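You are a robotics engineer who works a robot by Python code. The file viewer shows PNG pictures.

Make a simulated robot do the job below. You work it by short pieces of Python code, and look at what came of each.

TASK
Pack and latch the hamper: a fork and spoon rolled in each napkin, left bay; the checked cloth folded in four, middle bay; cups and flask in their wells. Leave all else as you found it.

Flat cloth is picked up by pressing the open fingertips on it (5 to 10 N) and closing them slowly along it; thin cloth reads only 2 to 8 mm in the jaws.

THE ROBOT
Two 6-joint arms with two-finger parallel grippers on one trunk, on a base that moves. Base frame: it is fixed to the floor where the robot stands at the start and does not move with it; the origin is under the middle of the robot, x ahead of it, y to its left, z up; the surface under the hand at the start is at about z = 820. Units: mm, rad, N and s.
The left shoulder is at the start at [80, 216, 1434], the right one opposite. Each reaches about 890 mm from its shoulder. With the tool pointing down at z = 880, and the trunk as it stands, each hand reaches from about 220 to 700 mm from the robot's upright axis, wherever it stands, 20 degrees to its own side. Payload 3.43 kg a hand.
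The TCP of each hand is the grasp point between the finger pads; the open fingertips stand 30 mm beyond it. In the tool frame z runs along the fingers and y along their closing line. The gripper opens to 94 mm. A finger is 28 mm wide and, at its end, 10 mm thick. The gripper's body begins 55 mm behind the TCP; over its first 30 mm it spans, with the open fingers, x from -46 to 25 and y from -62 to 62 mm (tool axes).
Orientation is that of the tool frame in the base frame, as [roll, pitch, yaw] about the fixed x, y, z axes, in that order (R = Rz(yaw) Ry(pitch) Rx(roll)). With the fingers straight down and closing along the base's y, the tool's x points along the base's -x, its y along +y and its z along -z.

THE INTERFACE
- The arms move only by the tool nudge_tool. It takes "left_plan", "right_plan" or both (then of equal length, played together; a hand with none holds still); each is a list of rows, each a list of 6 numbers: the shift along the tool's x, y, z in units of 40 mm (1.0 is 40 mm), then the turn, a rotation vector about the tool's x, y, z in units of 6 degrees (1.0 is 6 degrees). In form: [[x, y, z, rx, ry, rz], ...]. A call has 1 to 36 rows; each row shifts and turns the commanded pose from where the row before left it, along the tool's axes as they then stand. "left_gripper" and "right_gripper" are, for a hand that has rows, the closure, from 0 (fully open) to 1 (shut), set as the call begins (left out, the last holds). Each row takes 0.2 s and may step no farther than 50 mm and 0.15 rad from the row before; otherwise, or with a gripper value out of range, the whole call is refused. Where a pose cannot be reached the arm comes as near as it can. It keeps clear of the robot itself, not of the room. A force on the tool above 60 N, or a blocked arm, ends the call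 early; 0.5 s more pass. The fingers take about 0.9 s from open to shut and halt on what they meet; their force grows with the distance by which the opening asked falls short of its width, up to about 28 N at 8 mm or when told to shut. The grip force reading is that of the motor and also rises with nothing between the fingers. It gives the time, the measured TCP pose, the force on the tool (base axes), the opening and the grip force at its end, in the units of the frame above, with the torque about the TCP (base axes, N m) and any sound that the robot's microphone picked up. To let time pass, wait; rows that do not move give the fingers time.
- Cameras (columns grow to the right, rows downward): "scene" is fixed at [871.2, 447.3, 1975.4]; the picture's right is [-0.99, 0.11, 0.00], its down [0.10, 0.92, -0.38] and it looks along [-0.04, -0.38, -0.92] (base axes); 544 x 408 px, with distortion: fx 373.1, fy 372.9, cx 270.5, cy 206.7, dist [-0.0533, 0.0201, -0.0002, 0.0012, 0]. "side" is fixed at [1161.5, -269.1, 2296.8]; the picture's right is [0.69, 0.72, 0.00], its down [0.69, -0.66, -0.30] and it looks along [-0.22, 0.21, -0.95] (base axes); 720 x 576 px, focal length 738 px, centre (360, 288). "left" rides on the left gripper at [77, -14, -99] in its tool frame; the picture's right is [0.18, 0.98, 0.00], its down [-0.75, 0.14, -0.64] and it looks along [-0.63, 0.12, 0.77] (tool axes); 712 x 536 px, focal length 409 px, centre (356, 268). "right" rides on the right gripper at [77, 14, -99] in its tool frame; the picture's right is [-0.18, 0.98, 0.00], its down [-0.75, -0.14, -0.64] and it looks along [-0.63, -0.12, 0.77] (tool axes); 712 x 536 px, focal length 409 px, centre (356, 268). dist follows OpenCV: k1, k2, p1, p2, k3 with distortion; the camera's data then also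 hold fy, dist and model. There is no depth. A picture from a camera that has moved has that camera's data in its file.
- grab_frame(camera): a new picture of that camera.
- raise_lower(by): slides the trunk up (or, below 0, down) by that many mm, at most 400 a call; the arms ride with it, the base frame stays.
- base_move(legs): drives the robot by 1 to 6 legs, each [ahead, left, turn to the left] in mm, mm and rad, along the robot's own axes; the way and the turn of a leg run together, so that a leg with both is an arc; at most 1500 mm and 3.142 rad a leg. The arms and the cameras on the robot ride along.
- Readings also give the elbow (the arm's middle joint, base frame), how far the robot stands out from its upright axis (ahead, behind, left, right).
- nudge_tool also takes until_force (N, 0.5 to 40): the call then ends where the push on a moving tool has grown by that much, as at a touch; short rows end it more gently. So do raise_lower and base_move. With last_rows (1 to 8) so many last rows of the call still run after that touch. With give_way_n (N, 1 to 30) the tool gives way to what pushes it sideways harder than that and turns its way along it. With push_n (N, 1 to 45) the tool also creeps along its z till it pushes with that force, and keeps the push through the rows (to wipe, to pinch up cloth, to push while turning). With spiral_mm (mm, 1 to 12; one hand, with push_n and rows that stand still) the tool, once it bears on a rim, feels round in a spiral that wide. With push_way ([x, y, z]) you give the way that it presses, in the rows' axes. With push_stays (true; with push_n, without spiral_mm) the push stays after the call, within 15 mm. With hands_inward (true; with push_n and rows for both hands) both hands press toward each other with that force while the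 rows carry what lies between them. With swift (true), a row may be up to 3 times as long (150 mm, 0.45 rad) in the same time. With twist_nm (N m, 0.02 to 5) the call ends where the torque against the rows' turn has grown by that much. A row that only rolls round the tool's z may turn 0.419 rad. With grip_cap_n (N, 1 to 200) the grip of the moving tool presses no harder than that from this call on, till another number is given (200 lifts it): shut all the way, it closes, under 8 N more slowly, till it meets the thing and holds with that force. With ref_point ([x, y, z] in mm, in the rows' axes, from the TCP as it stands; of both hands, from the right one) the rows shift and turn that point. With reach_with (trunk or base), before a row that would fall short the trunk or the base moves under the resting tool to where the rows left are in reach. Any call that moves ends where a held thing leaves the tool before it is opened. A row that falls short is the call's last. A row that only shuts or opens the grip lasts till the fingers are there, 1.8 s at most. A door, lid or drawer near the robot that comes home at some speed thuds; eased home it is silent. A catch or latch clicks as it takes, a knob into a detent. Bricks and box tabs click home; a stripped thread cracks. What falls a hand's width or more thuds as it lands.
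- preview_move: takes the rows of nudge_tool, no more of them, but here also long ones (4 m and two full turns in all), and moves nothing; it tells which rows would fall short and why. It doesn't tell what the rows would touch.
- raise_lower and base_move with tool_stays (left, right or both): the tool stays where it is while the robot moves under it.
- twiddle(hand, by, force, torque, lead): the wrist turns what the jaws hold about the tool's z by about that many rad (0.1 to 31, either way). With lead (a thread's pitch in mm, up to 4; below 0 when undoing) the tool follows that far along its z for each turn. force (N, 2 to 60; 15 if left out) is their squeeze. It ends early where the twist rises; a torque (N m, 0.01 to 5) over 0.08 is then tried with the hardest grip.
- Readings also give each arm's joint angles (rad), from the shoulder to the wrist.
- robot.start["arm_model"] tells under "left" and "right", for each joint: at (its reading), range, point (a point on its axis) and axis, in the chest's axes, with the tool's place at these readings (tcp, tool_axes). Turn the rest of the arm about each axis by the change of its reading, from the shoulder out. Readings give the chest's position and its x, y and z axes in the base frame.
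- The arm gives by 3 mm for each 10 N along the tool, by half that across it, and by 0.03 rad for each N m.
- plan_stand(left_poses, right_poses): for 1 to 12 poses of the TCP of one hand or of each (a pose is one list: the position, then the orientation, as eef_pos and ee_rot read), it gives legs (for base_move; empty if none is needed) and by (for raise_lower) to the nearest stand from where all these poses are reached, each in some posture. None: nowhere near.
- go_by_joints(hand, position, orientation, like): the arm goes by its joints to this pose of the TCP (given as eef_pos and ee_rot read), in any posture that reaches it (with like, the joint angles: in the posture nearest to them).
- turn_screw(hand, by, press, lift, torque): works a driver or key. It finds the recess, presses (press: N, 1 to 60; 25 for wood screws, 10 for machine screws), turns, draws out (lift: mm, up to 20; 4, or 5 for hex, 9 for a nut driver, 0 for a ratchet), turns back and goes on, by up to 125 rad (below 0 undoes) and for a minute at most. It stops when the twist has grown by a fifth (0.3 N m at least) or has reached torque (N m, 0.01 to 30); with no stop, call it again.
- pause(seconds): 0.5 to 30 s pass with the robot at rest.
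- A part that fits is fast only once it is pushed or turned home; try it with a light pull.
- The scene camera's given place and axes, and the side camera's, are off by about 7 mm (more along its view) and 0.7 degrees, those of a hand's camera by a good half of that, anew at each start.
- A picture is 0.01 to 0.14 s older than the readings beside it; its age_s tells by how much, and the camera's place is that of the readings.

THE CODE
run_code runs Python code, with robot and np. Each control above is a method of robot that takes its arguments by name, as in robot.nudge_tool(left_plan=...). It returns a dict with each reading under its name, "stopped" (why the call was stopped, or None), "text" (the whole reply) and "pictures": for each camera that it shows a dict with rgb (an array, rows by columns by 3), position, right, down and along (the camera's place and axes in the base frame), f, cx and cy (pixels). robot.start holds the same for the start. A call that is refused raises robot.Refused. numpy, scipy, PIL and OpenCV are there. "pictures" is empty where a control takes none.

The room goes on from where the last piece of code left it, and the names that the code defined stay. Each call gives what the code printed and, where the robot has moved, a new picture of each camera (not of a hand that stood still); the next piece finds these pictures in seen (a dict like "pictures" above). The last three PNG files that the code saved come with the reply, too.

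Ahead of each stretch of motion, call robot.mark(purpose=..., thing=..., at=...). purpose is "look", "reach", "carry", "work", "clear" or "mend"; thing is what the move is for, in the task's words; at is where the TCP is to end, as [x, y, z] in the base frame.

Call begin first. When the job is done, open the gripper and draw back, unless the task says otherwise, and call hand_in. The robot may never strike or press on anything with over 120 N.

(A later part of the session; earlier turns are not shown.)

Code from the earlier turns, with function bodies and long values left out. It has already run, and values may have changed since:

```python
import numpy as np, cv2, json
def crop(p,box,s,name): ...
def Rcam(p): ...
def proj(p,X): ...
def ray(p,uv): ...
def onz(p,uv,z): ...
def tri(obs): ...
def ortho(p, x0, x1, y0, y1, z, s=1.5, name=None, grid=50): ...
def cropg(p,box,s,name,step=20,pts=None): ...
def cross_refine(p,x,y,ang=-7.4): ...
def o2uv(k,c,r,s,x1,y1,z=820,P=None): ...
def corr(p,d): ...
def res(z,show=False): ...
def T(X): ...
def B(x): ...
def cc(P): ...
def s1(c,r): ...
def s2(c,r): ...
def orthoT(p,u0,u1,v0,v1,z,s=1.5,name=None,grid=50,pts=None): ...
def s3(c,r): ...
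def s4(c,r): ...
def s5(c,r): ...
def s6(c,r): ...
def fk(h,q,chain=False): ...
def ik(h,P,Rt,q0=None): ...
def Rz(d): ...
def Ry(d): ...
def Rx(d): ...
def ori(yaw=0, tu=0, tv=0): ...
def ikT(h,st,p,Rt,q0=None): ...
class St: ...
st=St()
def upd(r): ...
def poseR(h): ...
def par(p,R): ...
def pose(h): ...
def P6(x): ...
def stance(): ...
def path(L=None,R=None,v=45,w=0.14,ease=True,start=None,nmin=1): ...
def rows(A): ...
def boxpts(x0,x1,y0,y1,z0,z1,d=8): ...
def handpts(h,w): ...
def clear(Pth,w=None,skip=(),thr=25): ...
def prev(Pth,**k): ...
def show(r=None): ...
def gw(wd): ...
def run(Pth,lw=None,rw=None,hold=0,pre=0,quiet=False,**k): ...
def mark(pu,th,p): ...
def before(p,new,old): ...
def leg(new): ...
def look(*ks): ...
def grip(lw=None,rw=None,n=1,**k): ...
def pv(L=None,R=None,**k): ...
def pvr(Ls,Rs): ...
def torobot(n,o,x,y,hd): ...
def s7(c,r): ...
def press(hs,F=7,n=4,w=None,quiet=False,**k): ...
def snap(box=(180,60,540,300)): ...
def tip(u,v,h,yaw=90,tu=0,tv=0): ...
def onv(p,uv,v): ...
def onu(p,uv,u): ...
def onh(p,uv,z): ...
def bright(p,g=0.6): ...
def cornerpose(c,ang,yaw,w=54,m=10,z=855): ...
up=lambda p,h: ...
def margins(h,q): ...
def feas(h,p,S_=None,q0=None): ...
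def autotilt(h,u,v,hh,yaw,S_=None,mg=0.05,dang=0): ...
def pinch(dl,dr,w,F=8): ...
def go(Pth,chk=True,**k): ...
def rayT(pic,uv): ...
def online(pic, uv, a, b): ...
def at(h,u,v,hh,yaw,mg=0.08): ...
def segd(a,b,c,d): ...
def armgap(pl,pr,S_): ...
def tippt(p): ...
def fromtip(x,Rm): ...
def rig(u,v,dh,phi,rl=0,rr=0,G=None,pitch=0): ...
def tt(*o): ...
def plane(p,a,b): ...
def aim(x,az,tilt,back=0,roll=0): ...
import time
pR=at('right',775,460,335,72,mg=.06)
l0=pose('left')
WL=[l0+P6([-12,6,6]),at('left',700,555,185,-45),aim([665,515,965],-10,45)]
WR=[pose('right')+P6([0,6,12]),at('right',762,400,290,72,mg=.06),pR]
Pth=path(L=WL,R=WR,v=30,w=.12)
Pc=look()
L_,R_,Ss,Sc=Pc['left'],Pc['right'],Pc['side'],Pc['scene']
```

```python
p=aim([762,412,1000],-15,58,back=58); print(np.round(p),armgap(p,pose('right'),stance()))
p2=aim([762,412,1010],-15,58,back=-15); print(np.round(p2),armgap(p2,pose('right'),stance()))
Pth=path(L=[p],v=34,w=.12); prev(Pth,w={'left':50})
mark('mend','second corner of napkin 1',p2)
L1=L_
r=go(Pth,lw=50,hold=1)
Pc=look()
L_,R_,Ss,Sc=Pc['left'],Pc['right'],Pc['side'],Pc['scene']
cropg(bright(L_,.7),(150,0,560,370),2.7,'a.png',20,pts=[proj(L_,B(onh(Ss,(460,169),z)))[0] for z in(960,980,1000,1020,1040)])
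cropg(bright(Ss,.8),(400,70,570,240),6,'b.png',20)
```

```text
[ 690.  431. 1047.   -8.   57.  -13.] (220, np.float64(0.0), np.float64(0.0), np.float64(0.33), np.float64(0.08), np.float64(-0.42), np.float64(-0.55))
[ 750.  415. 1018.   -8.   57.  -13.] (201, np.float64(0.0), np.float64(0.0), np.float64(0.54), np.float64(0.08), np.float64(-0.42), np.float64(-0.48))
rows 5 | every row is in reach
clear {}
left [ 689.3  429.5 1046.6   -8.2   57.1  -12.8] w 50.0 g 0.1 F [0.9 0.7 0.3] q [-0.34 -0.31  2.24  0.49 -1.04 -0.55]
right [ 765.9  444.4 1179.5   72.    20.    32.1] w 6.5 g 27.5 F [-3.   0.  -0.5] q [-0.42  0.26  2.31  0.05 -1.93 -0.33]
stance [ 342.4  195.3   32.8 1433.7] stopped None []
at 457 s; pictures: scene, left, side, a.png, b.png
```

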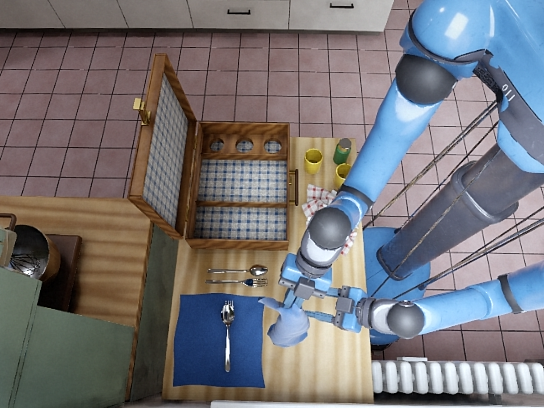

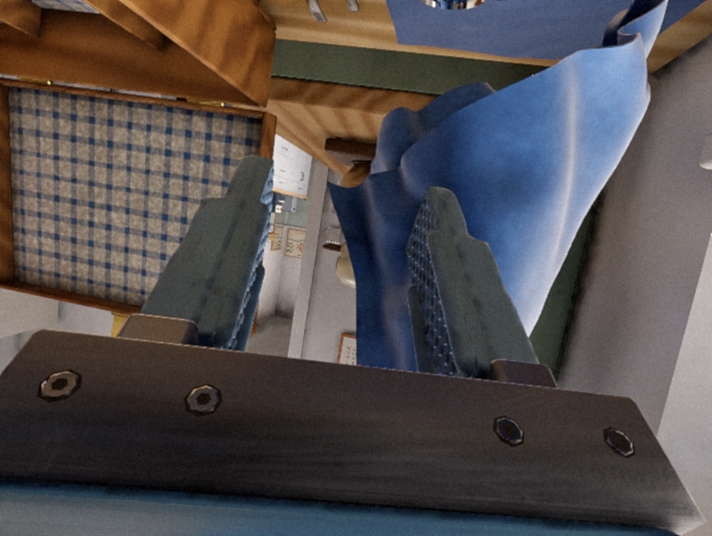

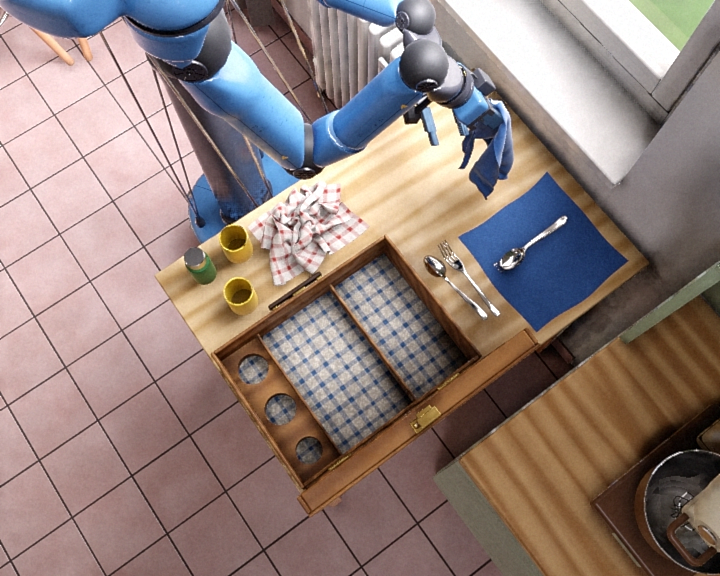

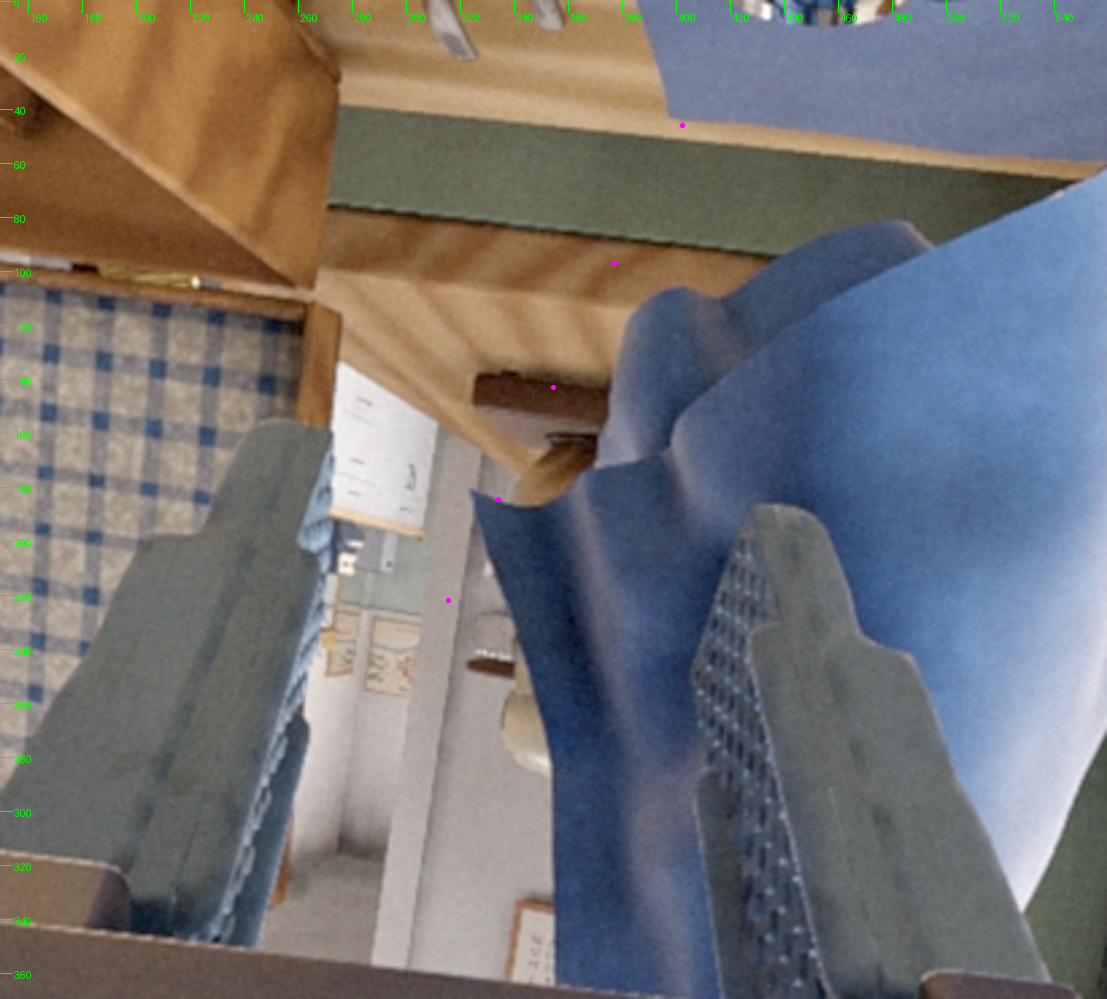

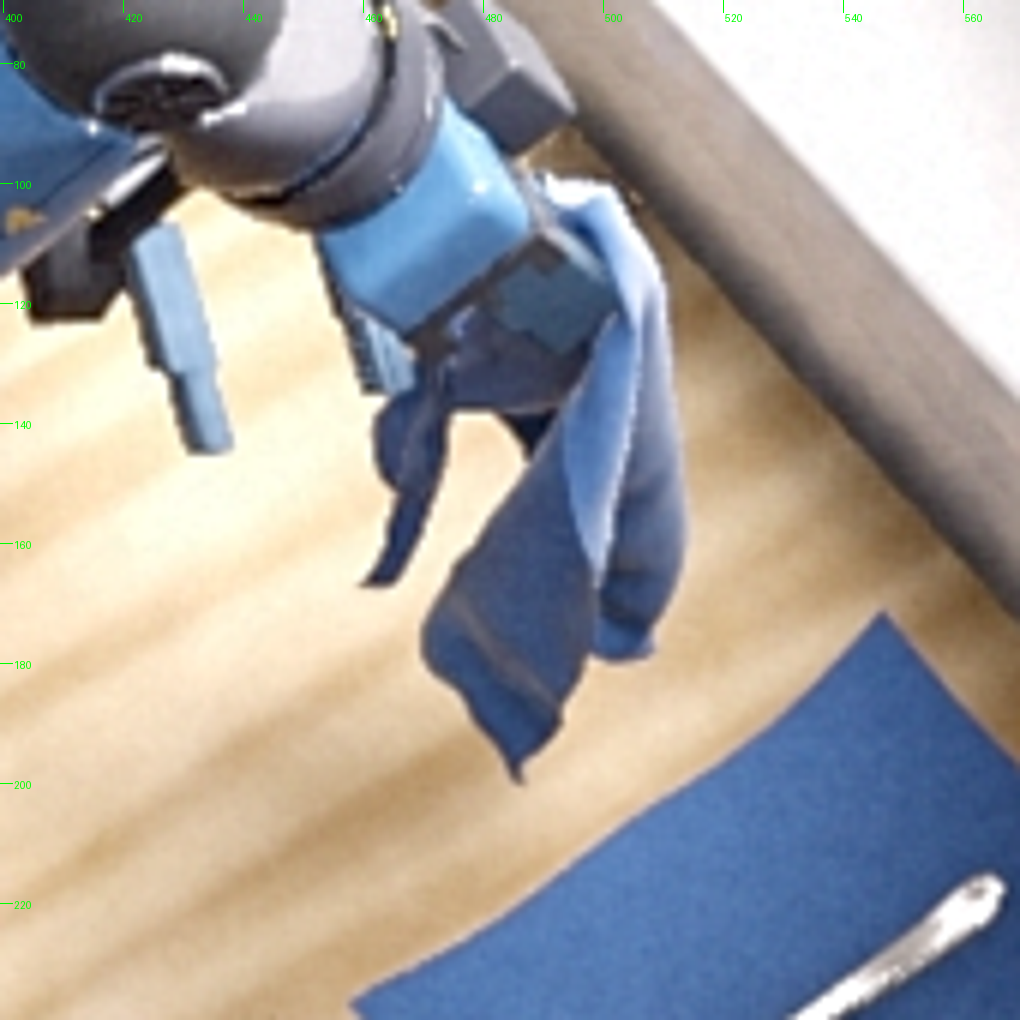

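```python
print(tt((L_,(324,181)),(Ss,(459.5,167))),tt((L_,(400,158)),(Ss,(463,147))))
pR=at('right',775,470,335,-23,mg=.06); print(np.round(pR))
pL=aim([672,480,1010],0,58); print(armgap(pL,pR,stance()))
l0=pose('left')
Pth=path(L=[aim([680,450,1025],-8,58),pL],R=[(pose('right')+pR)/2,pR],v=30,w=.14); prev(Pth,w={'left':50})
print([armgap(a,b,stance())[0] for a,b in zip(Pth['left'],Pth['right'])])
```

```text
(array([ 765.1,  402.9, 1020.3]), array([2.9, 2.9])) (array([ 732.1,  439.8, 1009.6]), array([2.7, 2.7]))
[ 767.  454. 1180.  -23.   20.   33.]
(262, np.float64(0.0), np.float64(0.0), np.float64(0.29), np.float64(0.09), np.float64(-0.43), np.float64(-0.42))
rows 14 | every row is in reach
clear {}
[219, 220, 223, 226, 229, 233, 236, 239, 243, 246, 249, 253, 257, 260, 262]
at 457 s; pictures: scene, side
```

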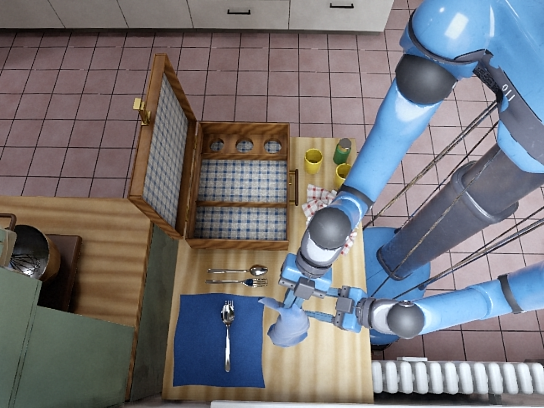

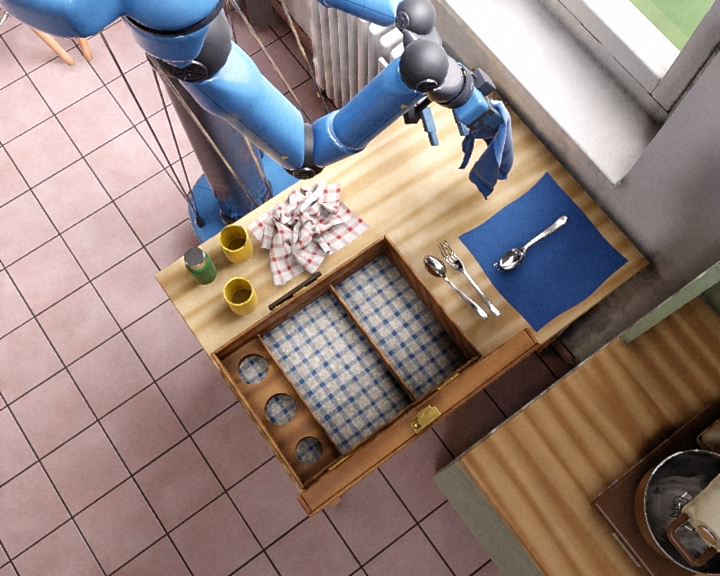

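```python
r=go(Pth,hold=3)
time.sleep(2)
Pc=look()
L_,R_,Ss,Sc=Pc['left'],Pc['right'],Pc['side'],Pc['scene']
cropg(bright(L_,.7),(150,0,560,370),2.7,'a.png',20)
cropg(bright(Ss,.8),(400,70,570,240),6,'b.png',20)
cropg(bright(Sc,.7),(240,270,350,380),9,'c.png',10)
```

```text
left [ 647.2  480.7 1025.5   -0.3   58.    -0.2] w 50.0 g 0.2 F [ 0.2 -1.9 -0.1] q [-0.25 -0.46  2.27  0.36 -0.87 -0.43]
right [ 767.1  454.4 1179.1  -23.    19.7   32.8] w 6.5 g 28.0 F [-3.   1.  -1.3] q [-0.43  0.28  2.29  0.06 -1.91  1.34]
stance [ 342.3  195.4   32.8 1433.7] stopped None []
at 462 s; pictures: scene, right, left, side, a.png, b.png, c.png
```

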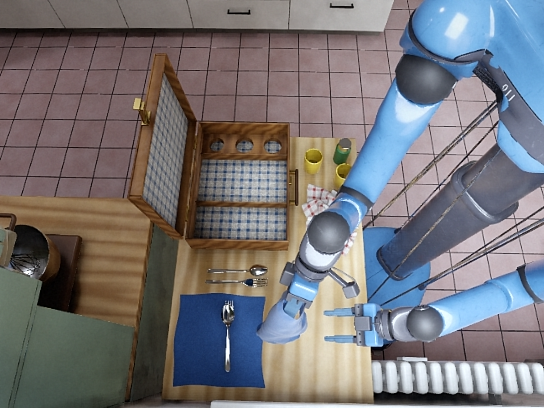

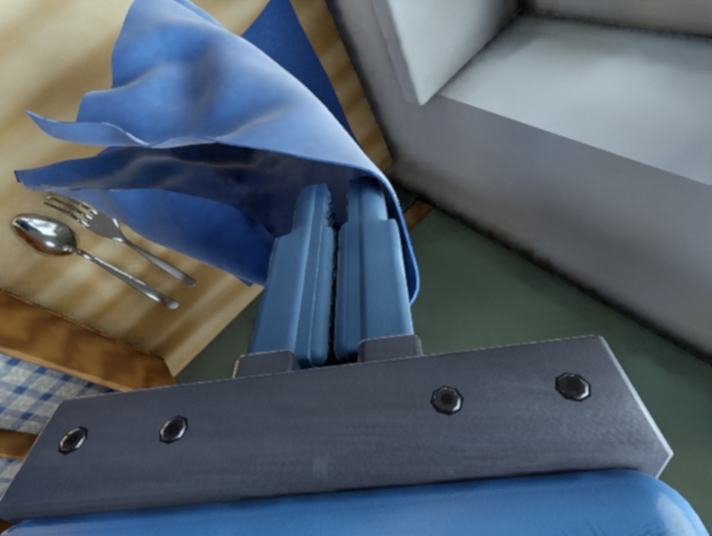

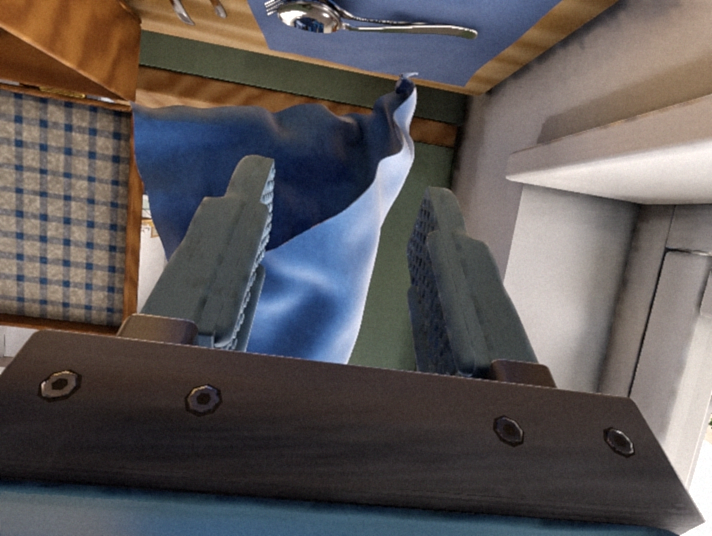

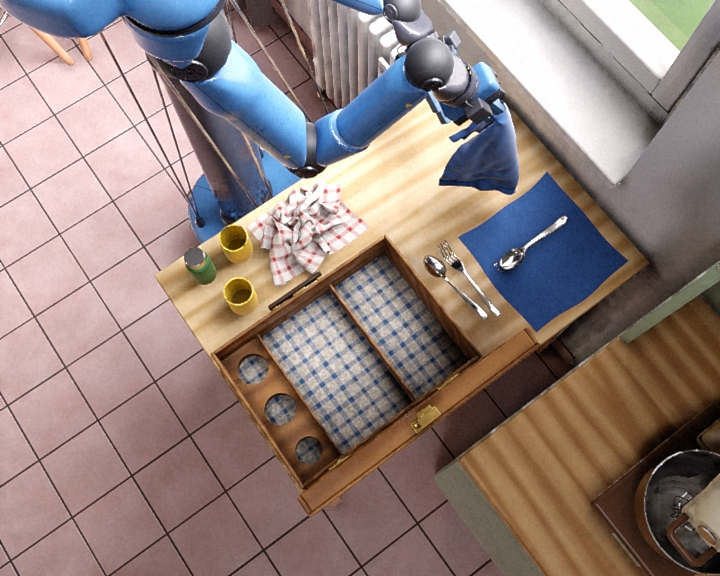

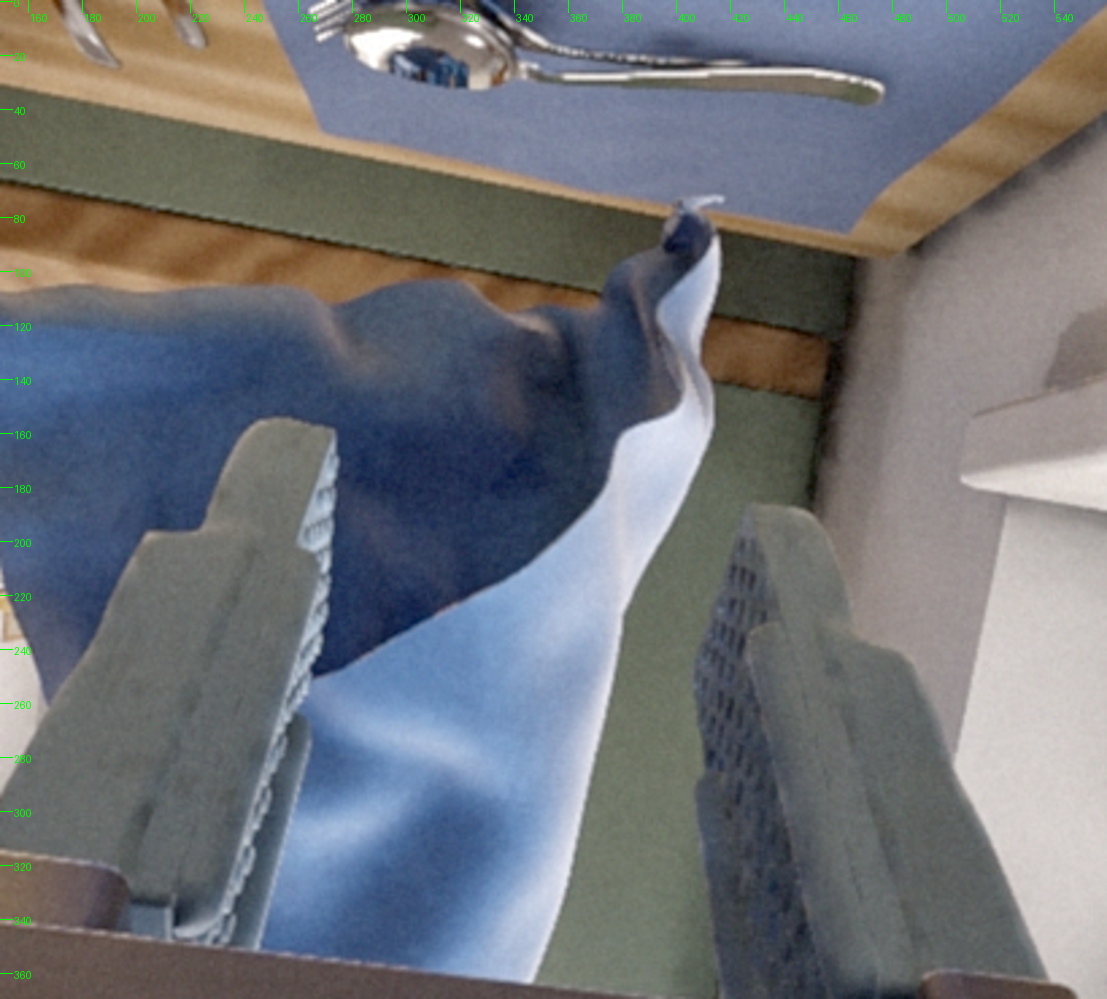

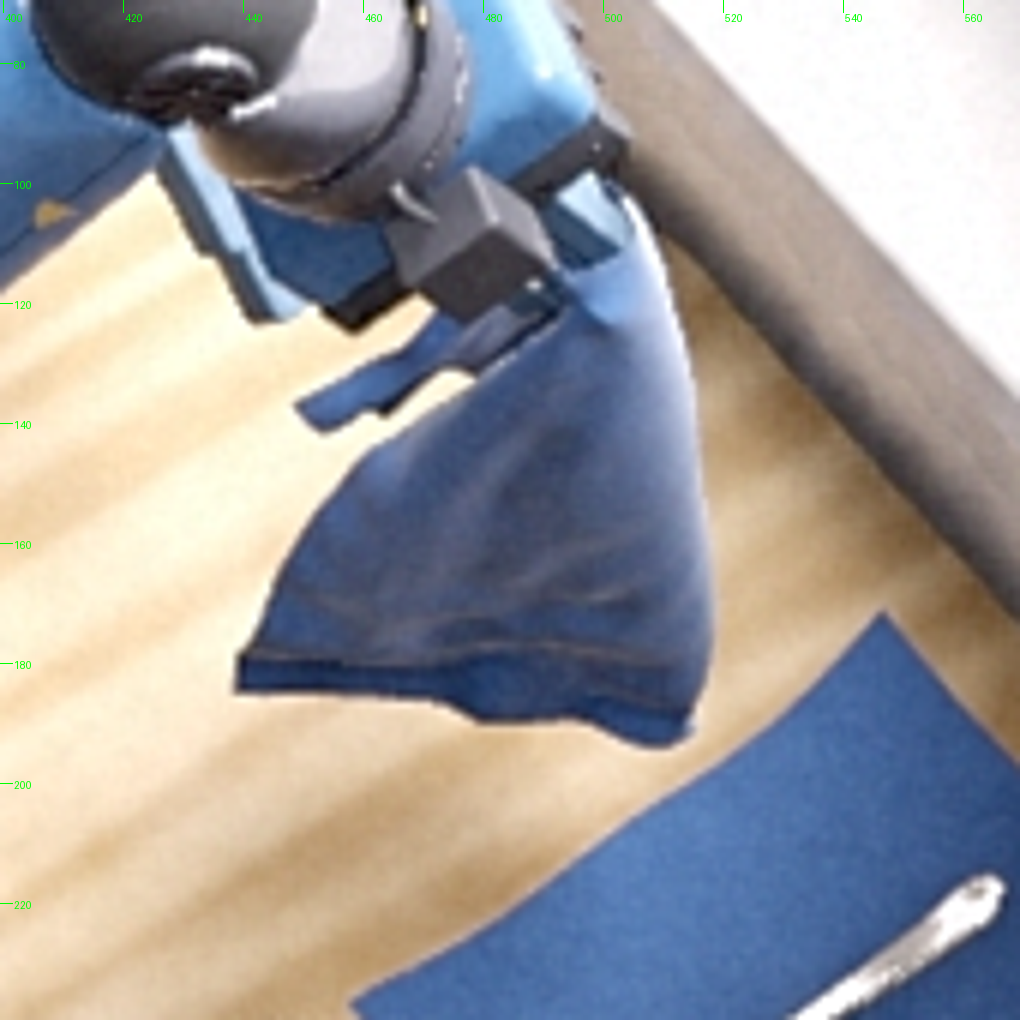

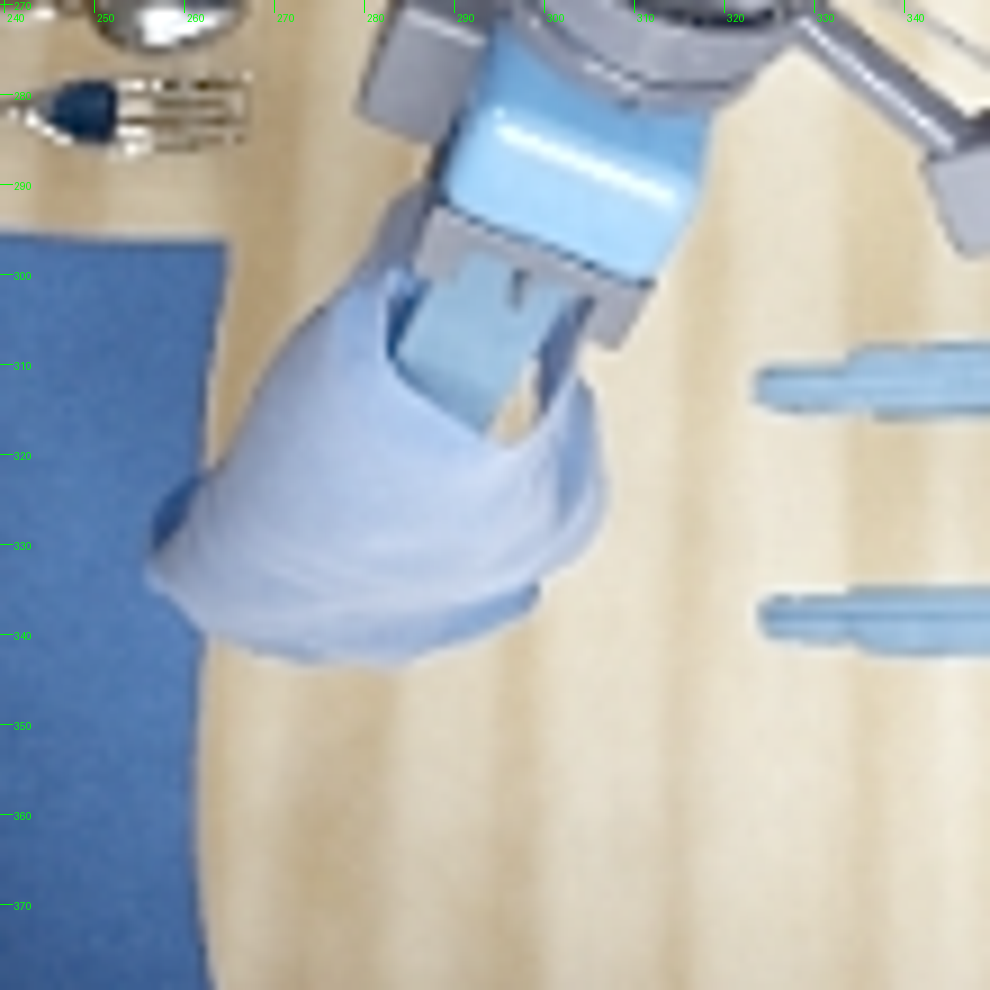

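```python
print('F',tt((Ss,(439,185)),(L_,(132,105))),tt((Ss,(439,185)),(R_,(15,172))))
print('N',tt((Ss,(449,137)),(R_,(27,112))))
print('N edge',tt((Ss,(463,138.5)),(R_,(80,95))),tt((Ss,(453,141.5)),(R_,(55,137))))
print('F edge',tt((Ss,(480,190)),(L_,(255,107))), tt((Ss,(510,194)),(L_,(403,75))))
print(T(st.r['right_elbow']),T(st.r['left_elbow']))
cropg(bright(R_,.7),(0,0,440,320),2.6,'a.png',20)
```

```text
F (array([757.5, 368. , 974.2]), array([0., 0.])) (array([754. , 369.9, 966.4]), array([1.4, 1.4]))
N (array([ 715.2,  413.1, 1055.8]), array([1.4, 1.4]))
N edge (array([ 727.3,  434. , 1044.8]), array([5.3, 5.3])) (array([ 727.2,  412.6, 1056.6]), array([1.8, 1.8]))
F edge (array([807.5, 427.6, 955.7]), array([6.2, 6.2])) (array([836. , 510.7, 902.2]), array([9.1, 9.1]))
[ 598.98365071  171.24130981 1096.        ] [ 172.77807889  379.29373242 1092.        ]
at 462 s; pictures: a.png
```

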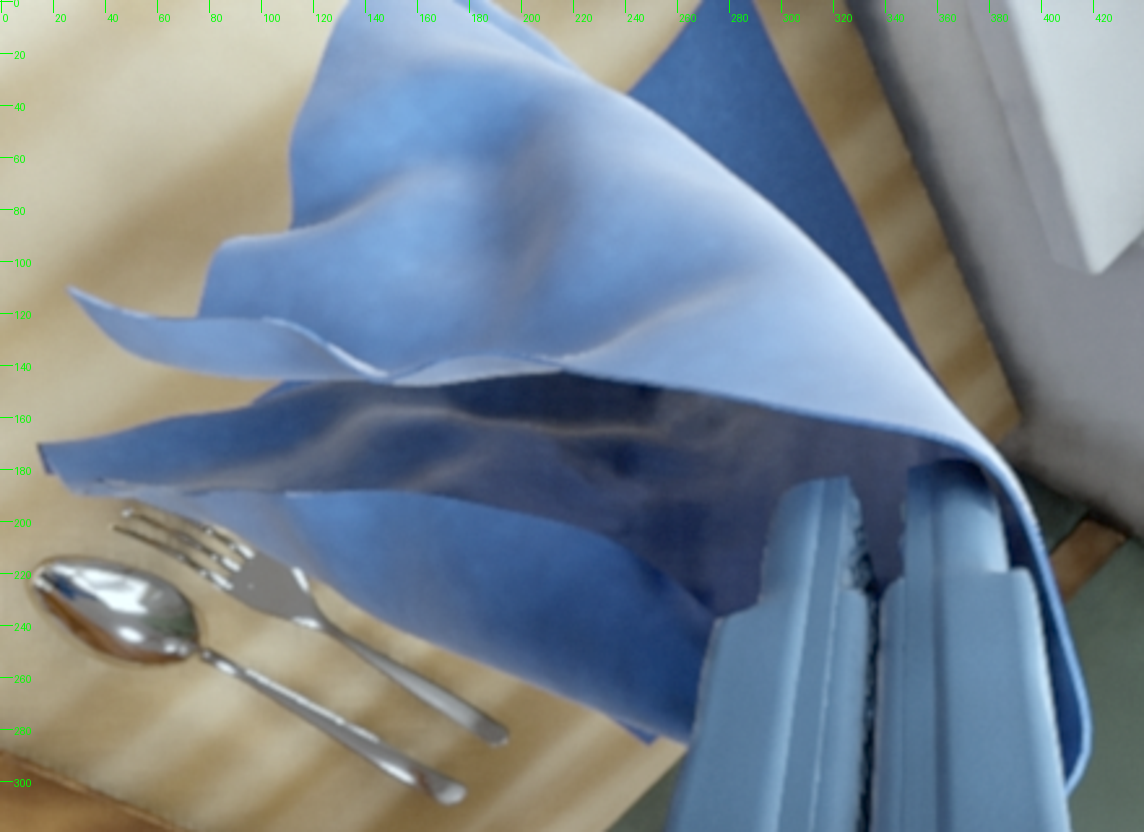

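```python
F_=np.array([756.5,368.5,972])
for az in(10,18,25):
    d=np.array([np.cos(np.radians(az)),np.sin(np.radians(az)),0]); n=np.array([-d[1],d[0],0])
    pg=aim(F_+22*d+7*n+[0,0,0],az,62); pa=aim(F_+7*n-28*d+[0,0,12],az,62)
    print(az,np.round(pg),armgap(pg,pose('right'),stance()),armgap(pa,pose('right'),stance()))
az=16; d=np.array([np.cos(np.radians(az)),np.sin(np.radians(az)),0]); n=np.array([-d[1],d[0],0])
pg=aim(F_+22*d+7*n,az,62); pa=aim(F_+7*n-26*d+[0,0,12],az,62)
Pth=path(L=[aim([680,410,995],8,60),pa],v=34,w=.12); prev(Pth,w={'left':46})
prev(path(L=[pa,pg]))
```

```text
10 [751. 375. 986.   5.  62.   9.] (145, np.float64(0.0), np.float64(0.0), np.float64(0.66), np.float64(0.1), np.float64(-0.43), np.float64(0.65)) (153, np.float64(0.0), np.float64(0.0), np.float64(0.52), np.float64(0.1), np.float64(-0.43), np.float64(0.74))
18 [750. 374. 986.   9.  61.  16.] (124, np.float64(0.0), np.float64(0.0), np.float64(0.69), np.float64(0.1), np.float64(-0.43), np.float64(0.88)) (131, np.float64(0.0), np.float64(0.0), np.float64(0.56), np.float64(0.1), np.float64(-0.43), np.float64(0.95))
25 [749. 373. 986.  12.  60.  22.] (105, np.float64(0.0), np.float64(0.0), np.float64(0.73), np.float64(0.1), np.float64(-0.43), np.float64(1.02)) (109, np.float64(0.0), np.float64(0.0), np.float64(0.62), np.float64(0.1), np.float64(-0.43), np.float64(1.08))
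rows 6 | every row is in reach
clear {}
rows 6 | every row is in reach
clear {}
at 462 s; pictures: scene, side
```

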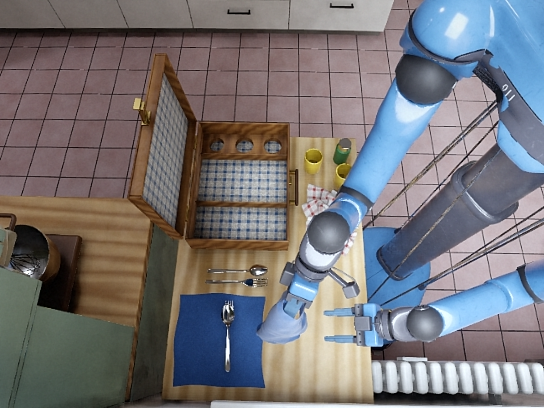

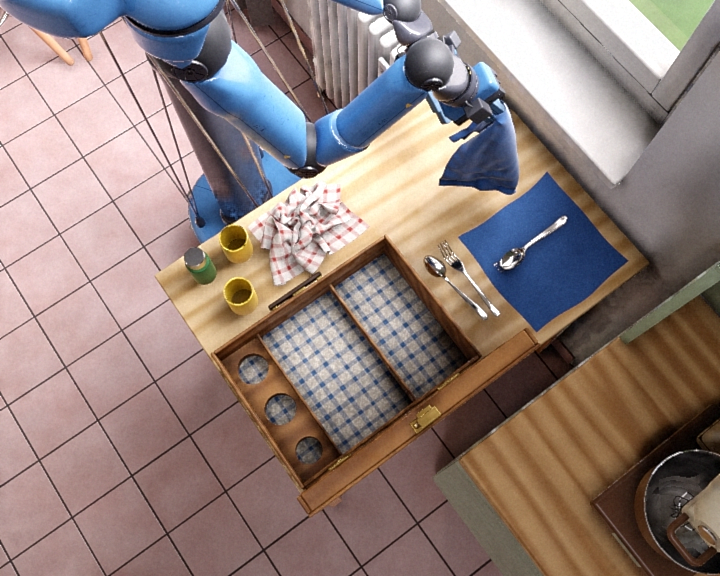

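```python
mark('mend','second corner of napkin 1',pg)
r=go(Pth,lw=46,hold=1)
Pc=look()
L_,R_,Ss,Sc=Pc['left'],Pc['right'],Pc['side'],Pc['scene']
cropg(bright(L_,.7),(150,0,560,370),2.7,'a.png',20,pts=[proj(L_,B(F_))[0]])
cropg(bright(Ss,.8),(380,70,550,240),6,'b.png',20)
```

```text
left [704.5 361.7 998.4   7.9  61.   14.1] w 46.1 g 0.1 F [-1.6 -2.7 -1.2] q [-1.   -0.26  2.01 -0.78 -0.96  0.9 ]
right [ 766.8  454.7 1179.2  -23.    19.7   32.8] w 6.5 g 28.0 F [-2.5  0.9 -0.9] q [-0.43  0.28  2.29  0.06 -1.91  1.34]
stance [ 341.9  195.8   32.9 1433.7] stopped None []
at 464 s; pictures: scene, left, side, a.png, b.png
```

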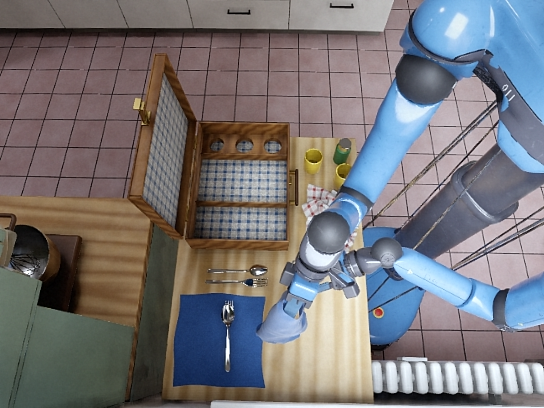

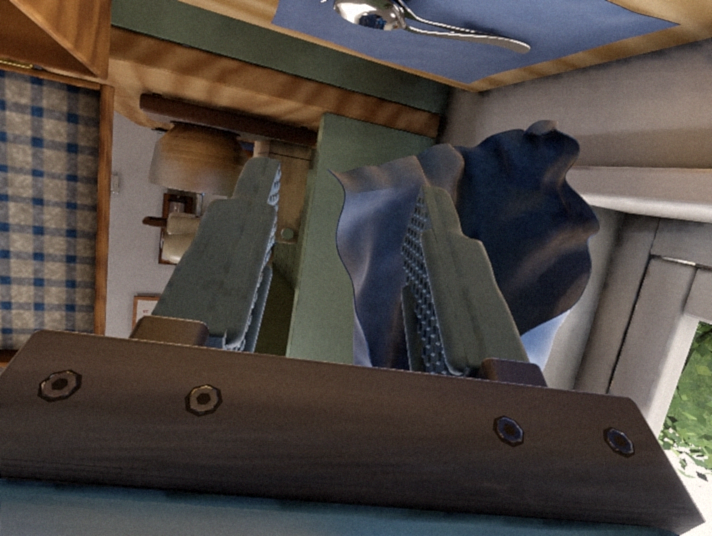

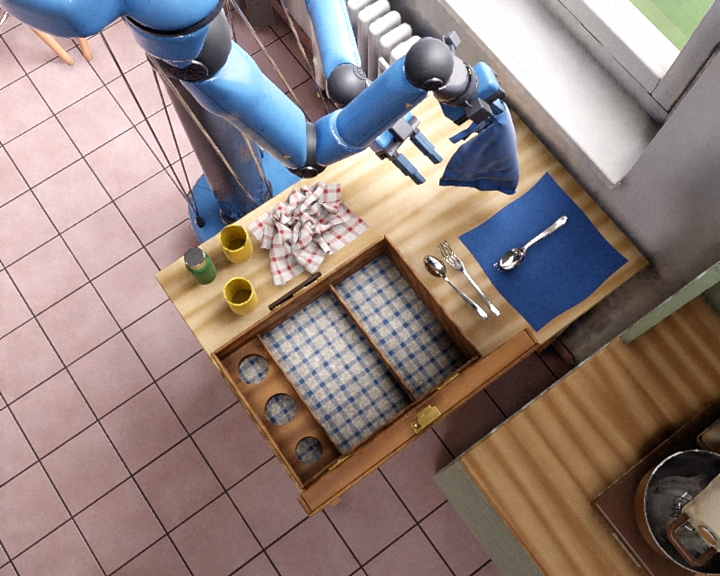

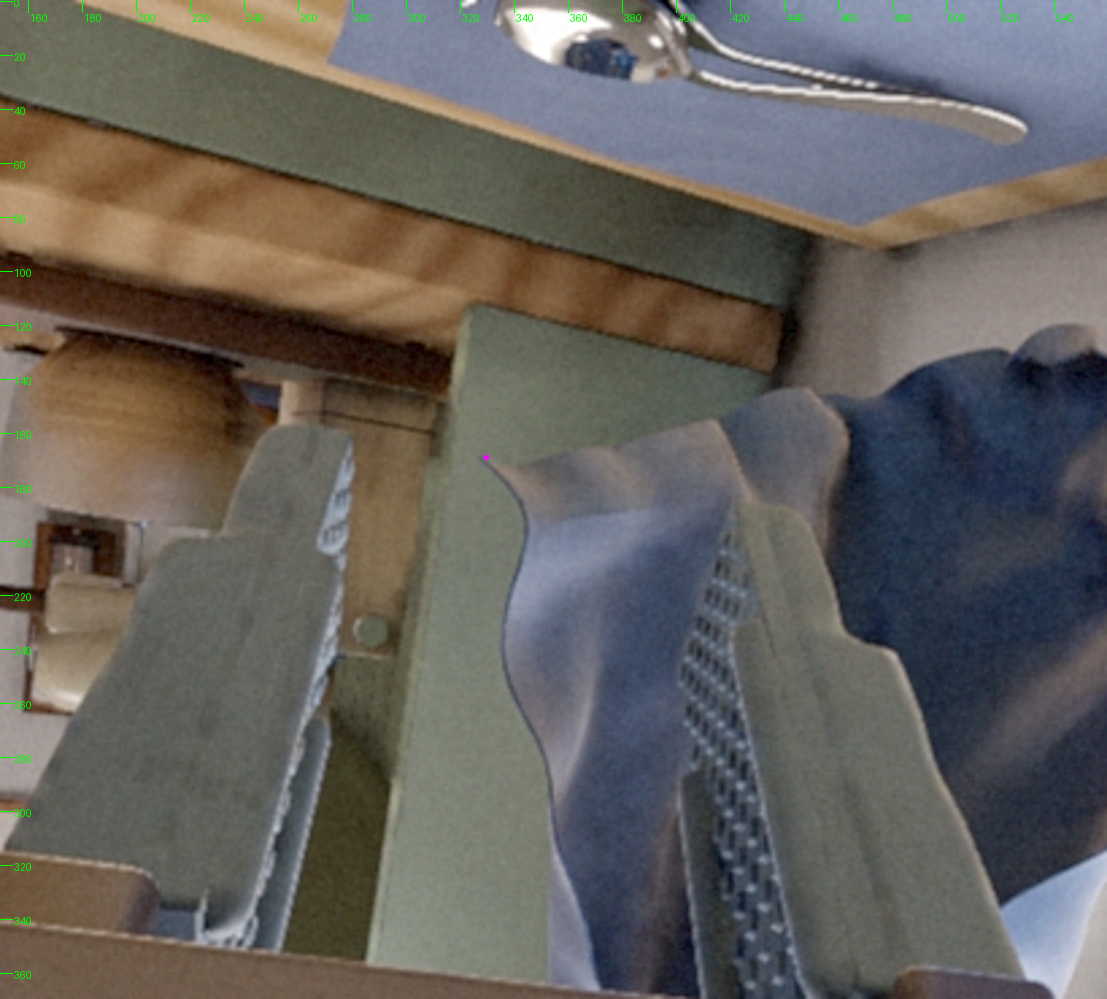

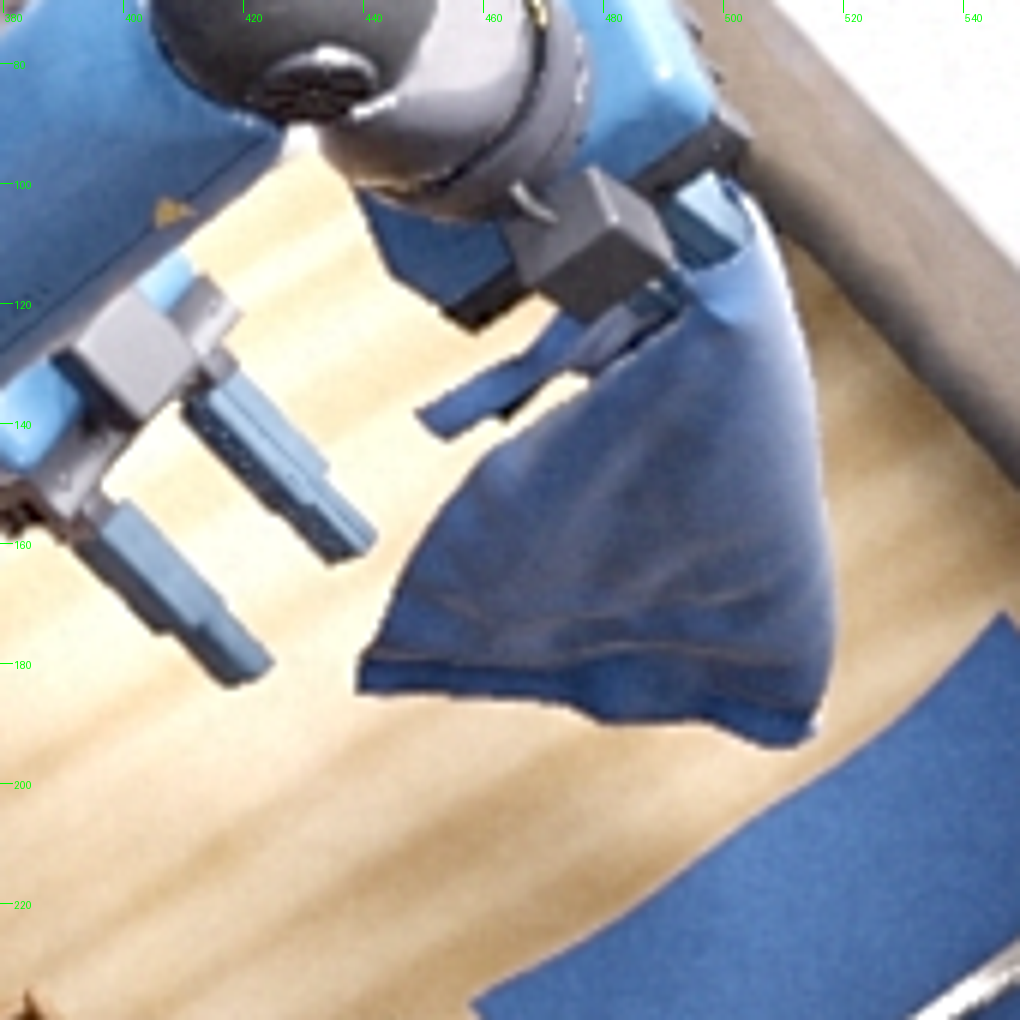

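```python
pg=aim(F_+23*d+8*n+[0,0,2],az,62)
r=go(path(L=[pg],v=20),quiet=True)
r=grip(lw=0,grip_cap_n=200)
Pc=look()
cropg(bright(Pc['side'],.8),(380,70,550,240),6,'b.png',20)
def tcp(u,v,z,yaw,tu,tv): return np.array([u,v,z,yaw,tu,tv],float)
WL=[tip(700,425,185,-15,50,6),tip(685,510,230,-45,38,8),tip(740,545,256,-70,28,8),tip(780,552,262,-82,24,8)]
WR=[tcp(795,450,1168,-45,22,32),tcp(808,415,1138,-65,22,31),tcp(795,355,1112,-80,20,33),tcp(776,322,1100,-88,16,35)]
Pth=path(L=WL,R=WR,v=30,w=.11); prev(Pth)
print([round(float(np.linalg.norm(tippt(a)-b[:3]))) for a,b in zip(Pth['left'],Pth['right'])])
print([armgap(a,b,stance())[0] for a,b in zip(Pth['left'],Pth['right'])])
```

```text
left [751.5 374.6 988.3   7.6  61.1  14.2] w 5.0 g 28.2 F [-0.5 -1.  -0.9] q [-0.9  -0.15  1.88 -0.72 -0.87  0.82]
right [ 767.3  454.4 1179.   -23.    19.7   32.8] w 6.5 g 28.1 F [-2.5  0.9 -1. ] q [-0.43  0.28  2.29  0.06 -1.91  1.34]
stance [ 342.4  195.4   32.8 1433.7] stopped None []
rows 18 | every row is in reach
clear {}
[217, 213, 205, 200, 196, 190, 183, 176, 172, 172, 175, 180, 182, 185, 190, 198, 209, 224, 231]
[128, 136, 151, 166, 180, 191, 201, 213, 226, 239, 251, 260, 260, 260, 261, 266, 270, 271, 271]
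at 470 s; pictures: scene, left, side, b.png
```

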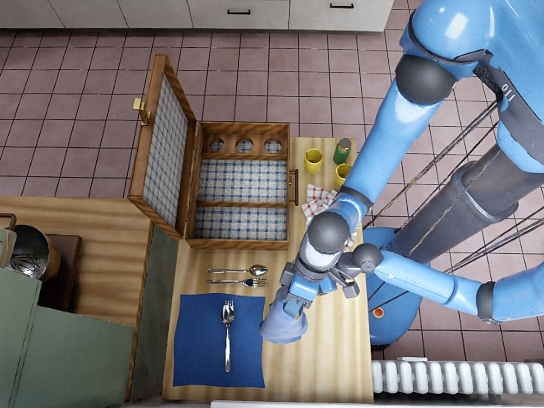

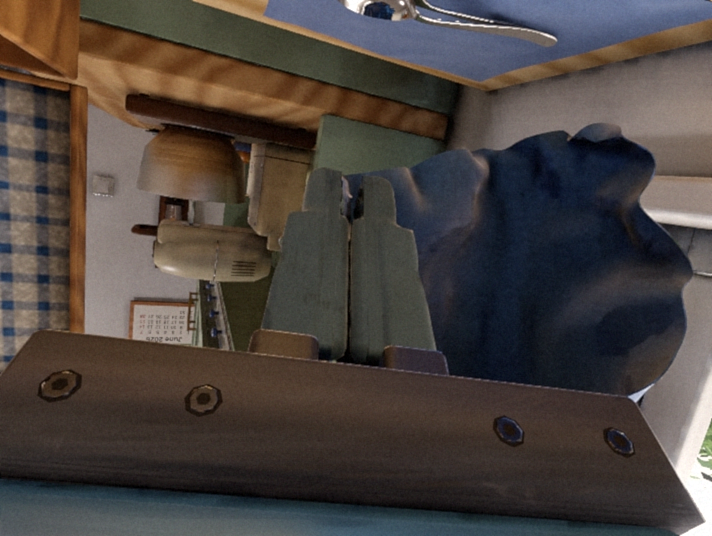

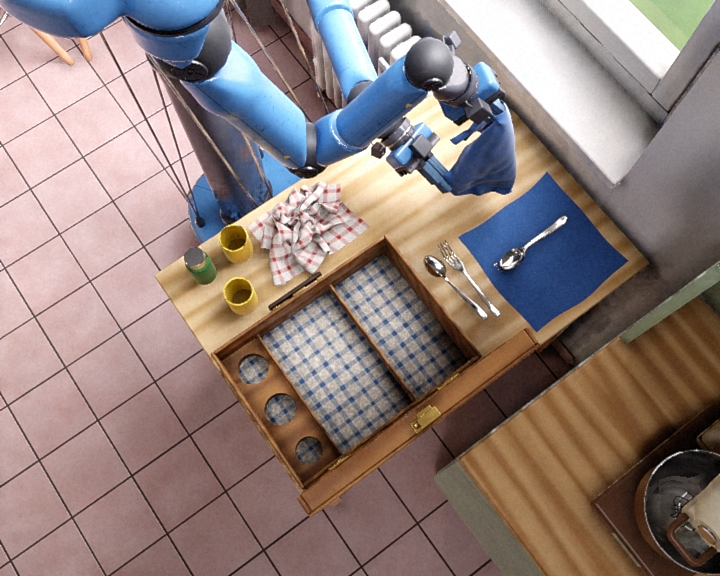

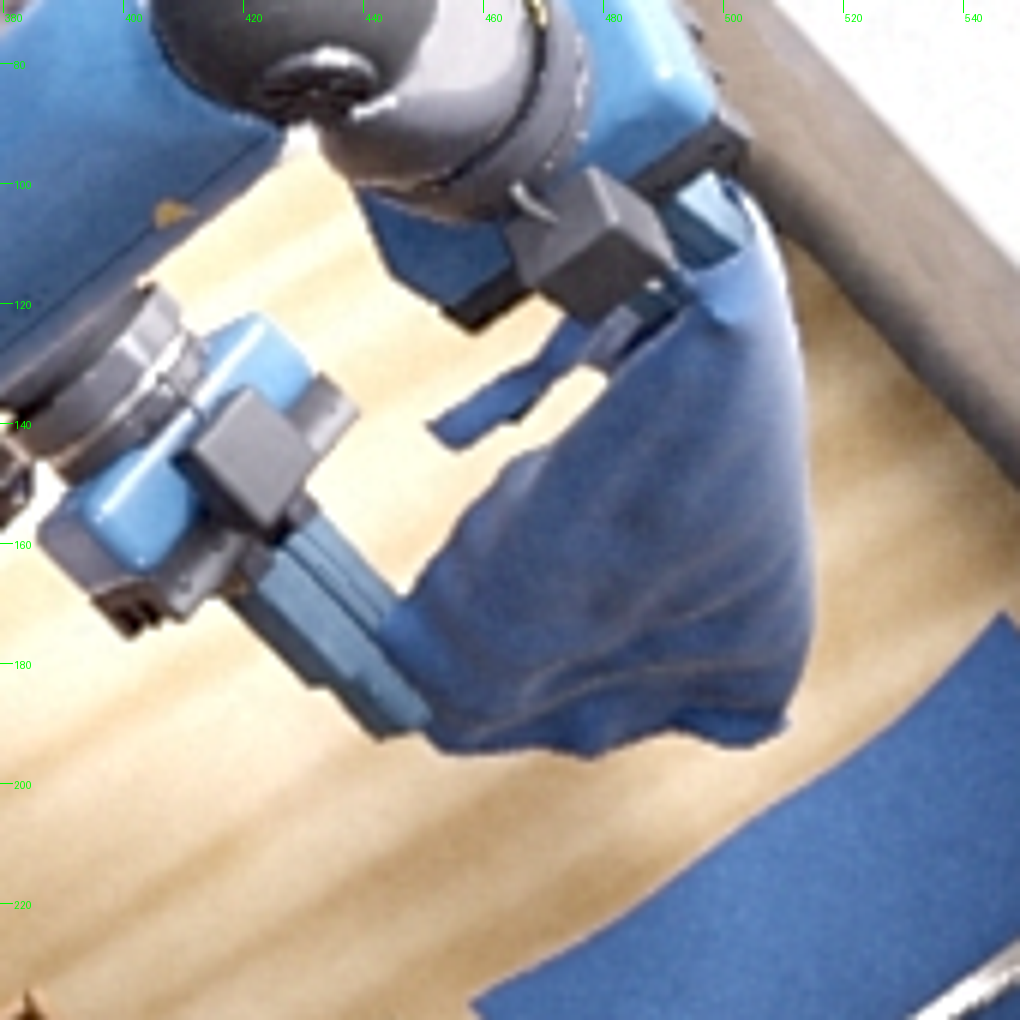

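```python
WL[-1]=tip(780,548,262,-82,24,8); WR[-1]=tcp(776,337,1100,-88,16,35); WR[-2]=tcp(795,365,1112,-80,20,33)
Pth=path(L=WL,R=WR,v=30,w=.11)
mark('mend','napkin 1, spread between the hands',WR[-1])
r=go(Pth,hold=2)
time.sleep(1.5)
Pc=look()
L_,R_,Ss,Sc=Pc['left'],Pc['right'],Pc['side'],Pc['scene']
cropg(bright(Ss,.8),(400,70,570,240),6,'b.png',20)
cropg(bright(Sc,.7),(230,250,350,390),7,'c.png',10)
```

```text
left [ 767.4  541.5 1109.9  -82.3   23.9    7.6] w 5.8 g 27.9 F [-0.8 -8.1 -1.1] q [-0.34  0.32  2.02 -0.04 -1.9  -1.66]
right [ 774.5  339.  1101.3  -88.5   16.    35.3] w 6.1 g 28.0 F [0.3 8.  1.3] q [-0.11 -0.09  2.42  0.32 -1.72  2.28]
stance [ 342.1  195.7   32.9 1433.7] stopped None []
at 478 s; pictures: scene, right, left, side, b.png, c.png
```

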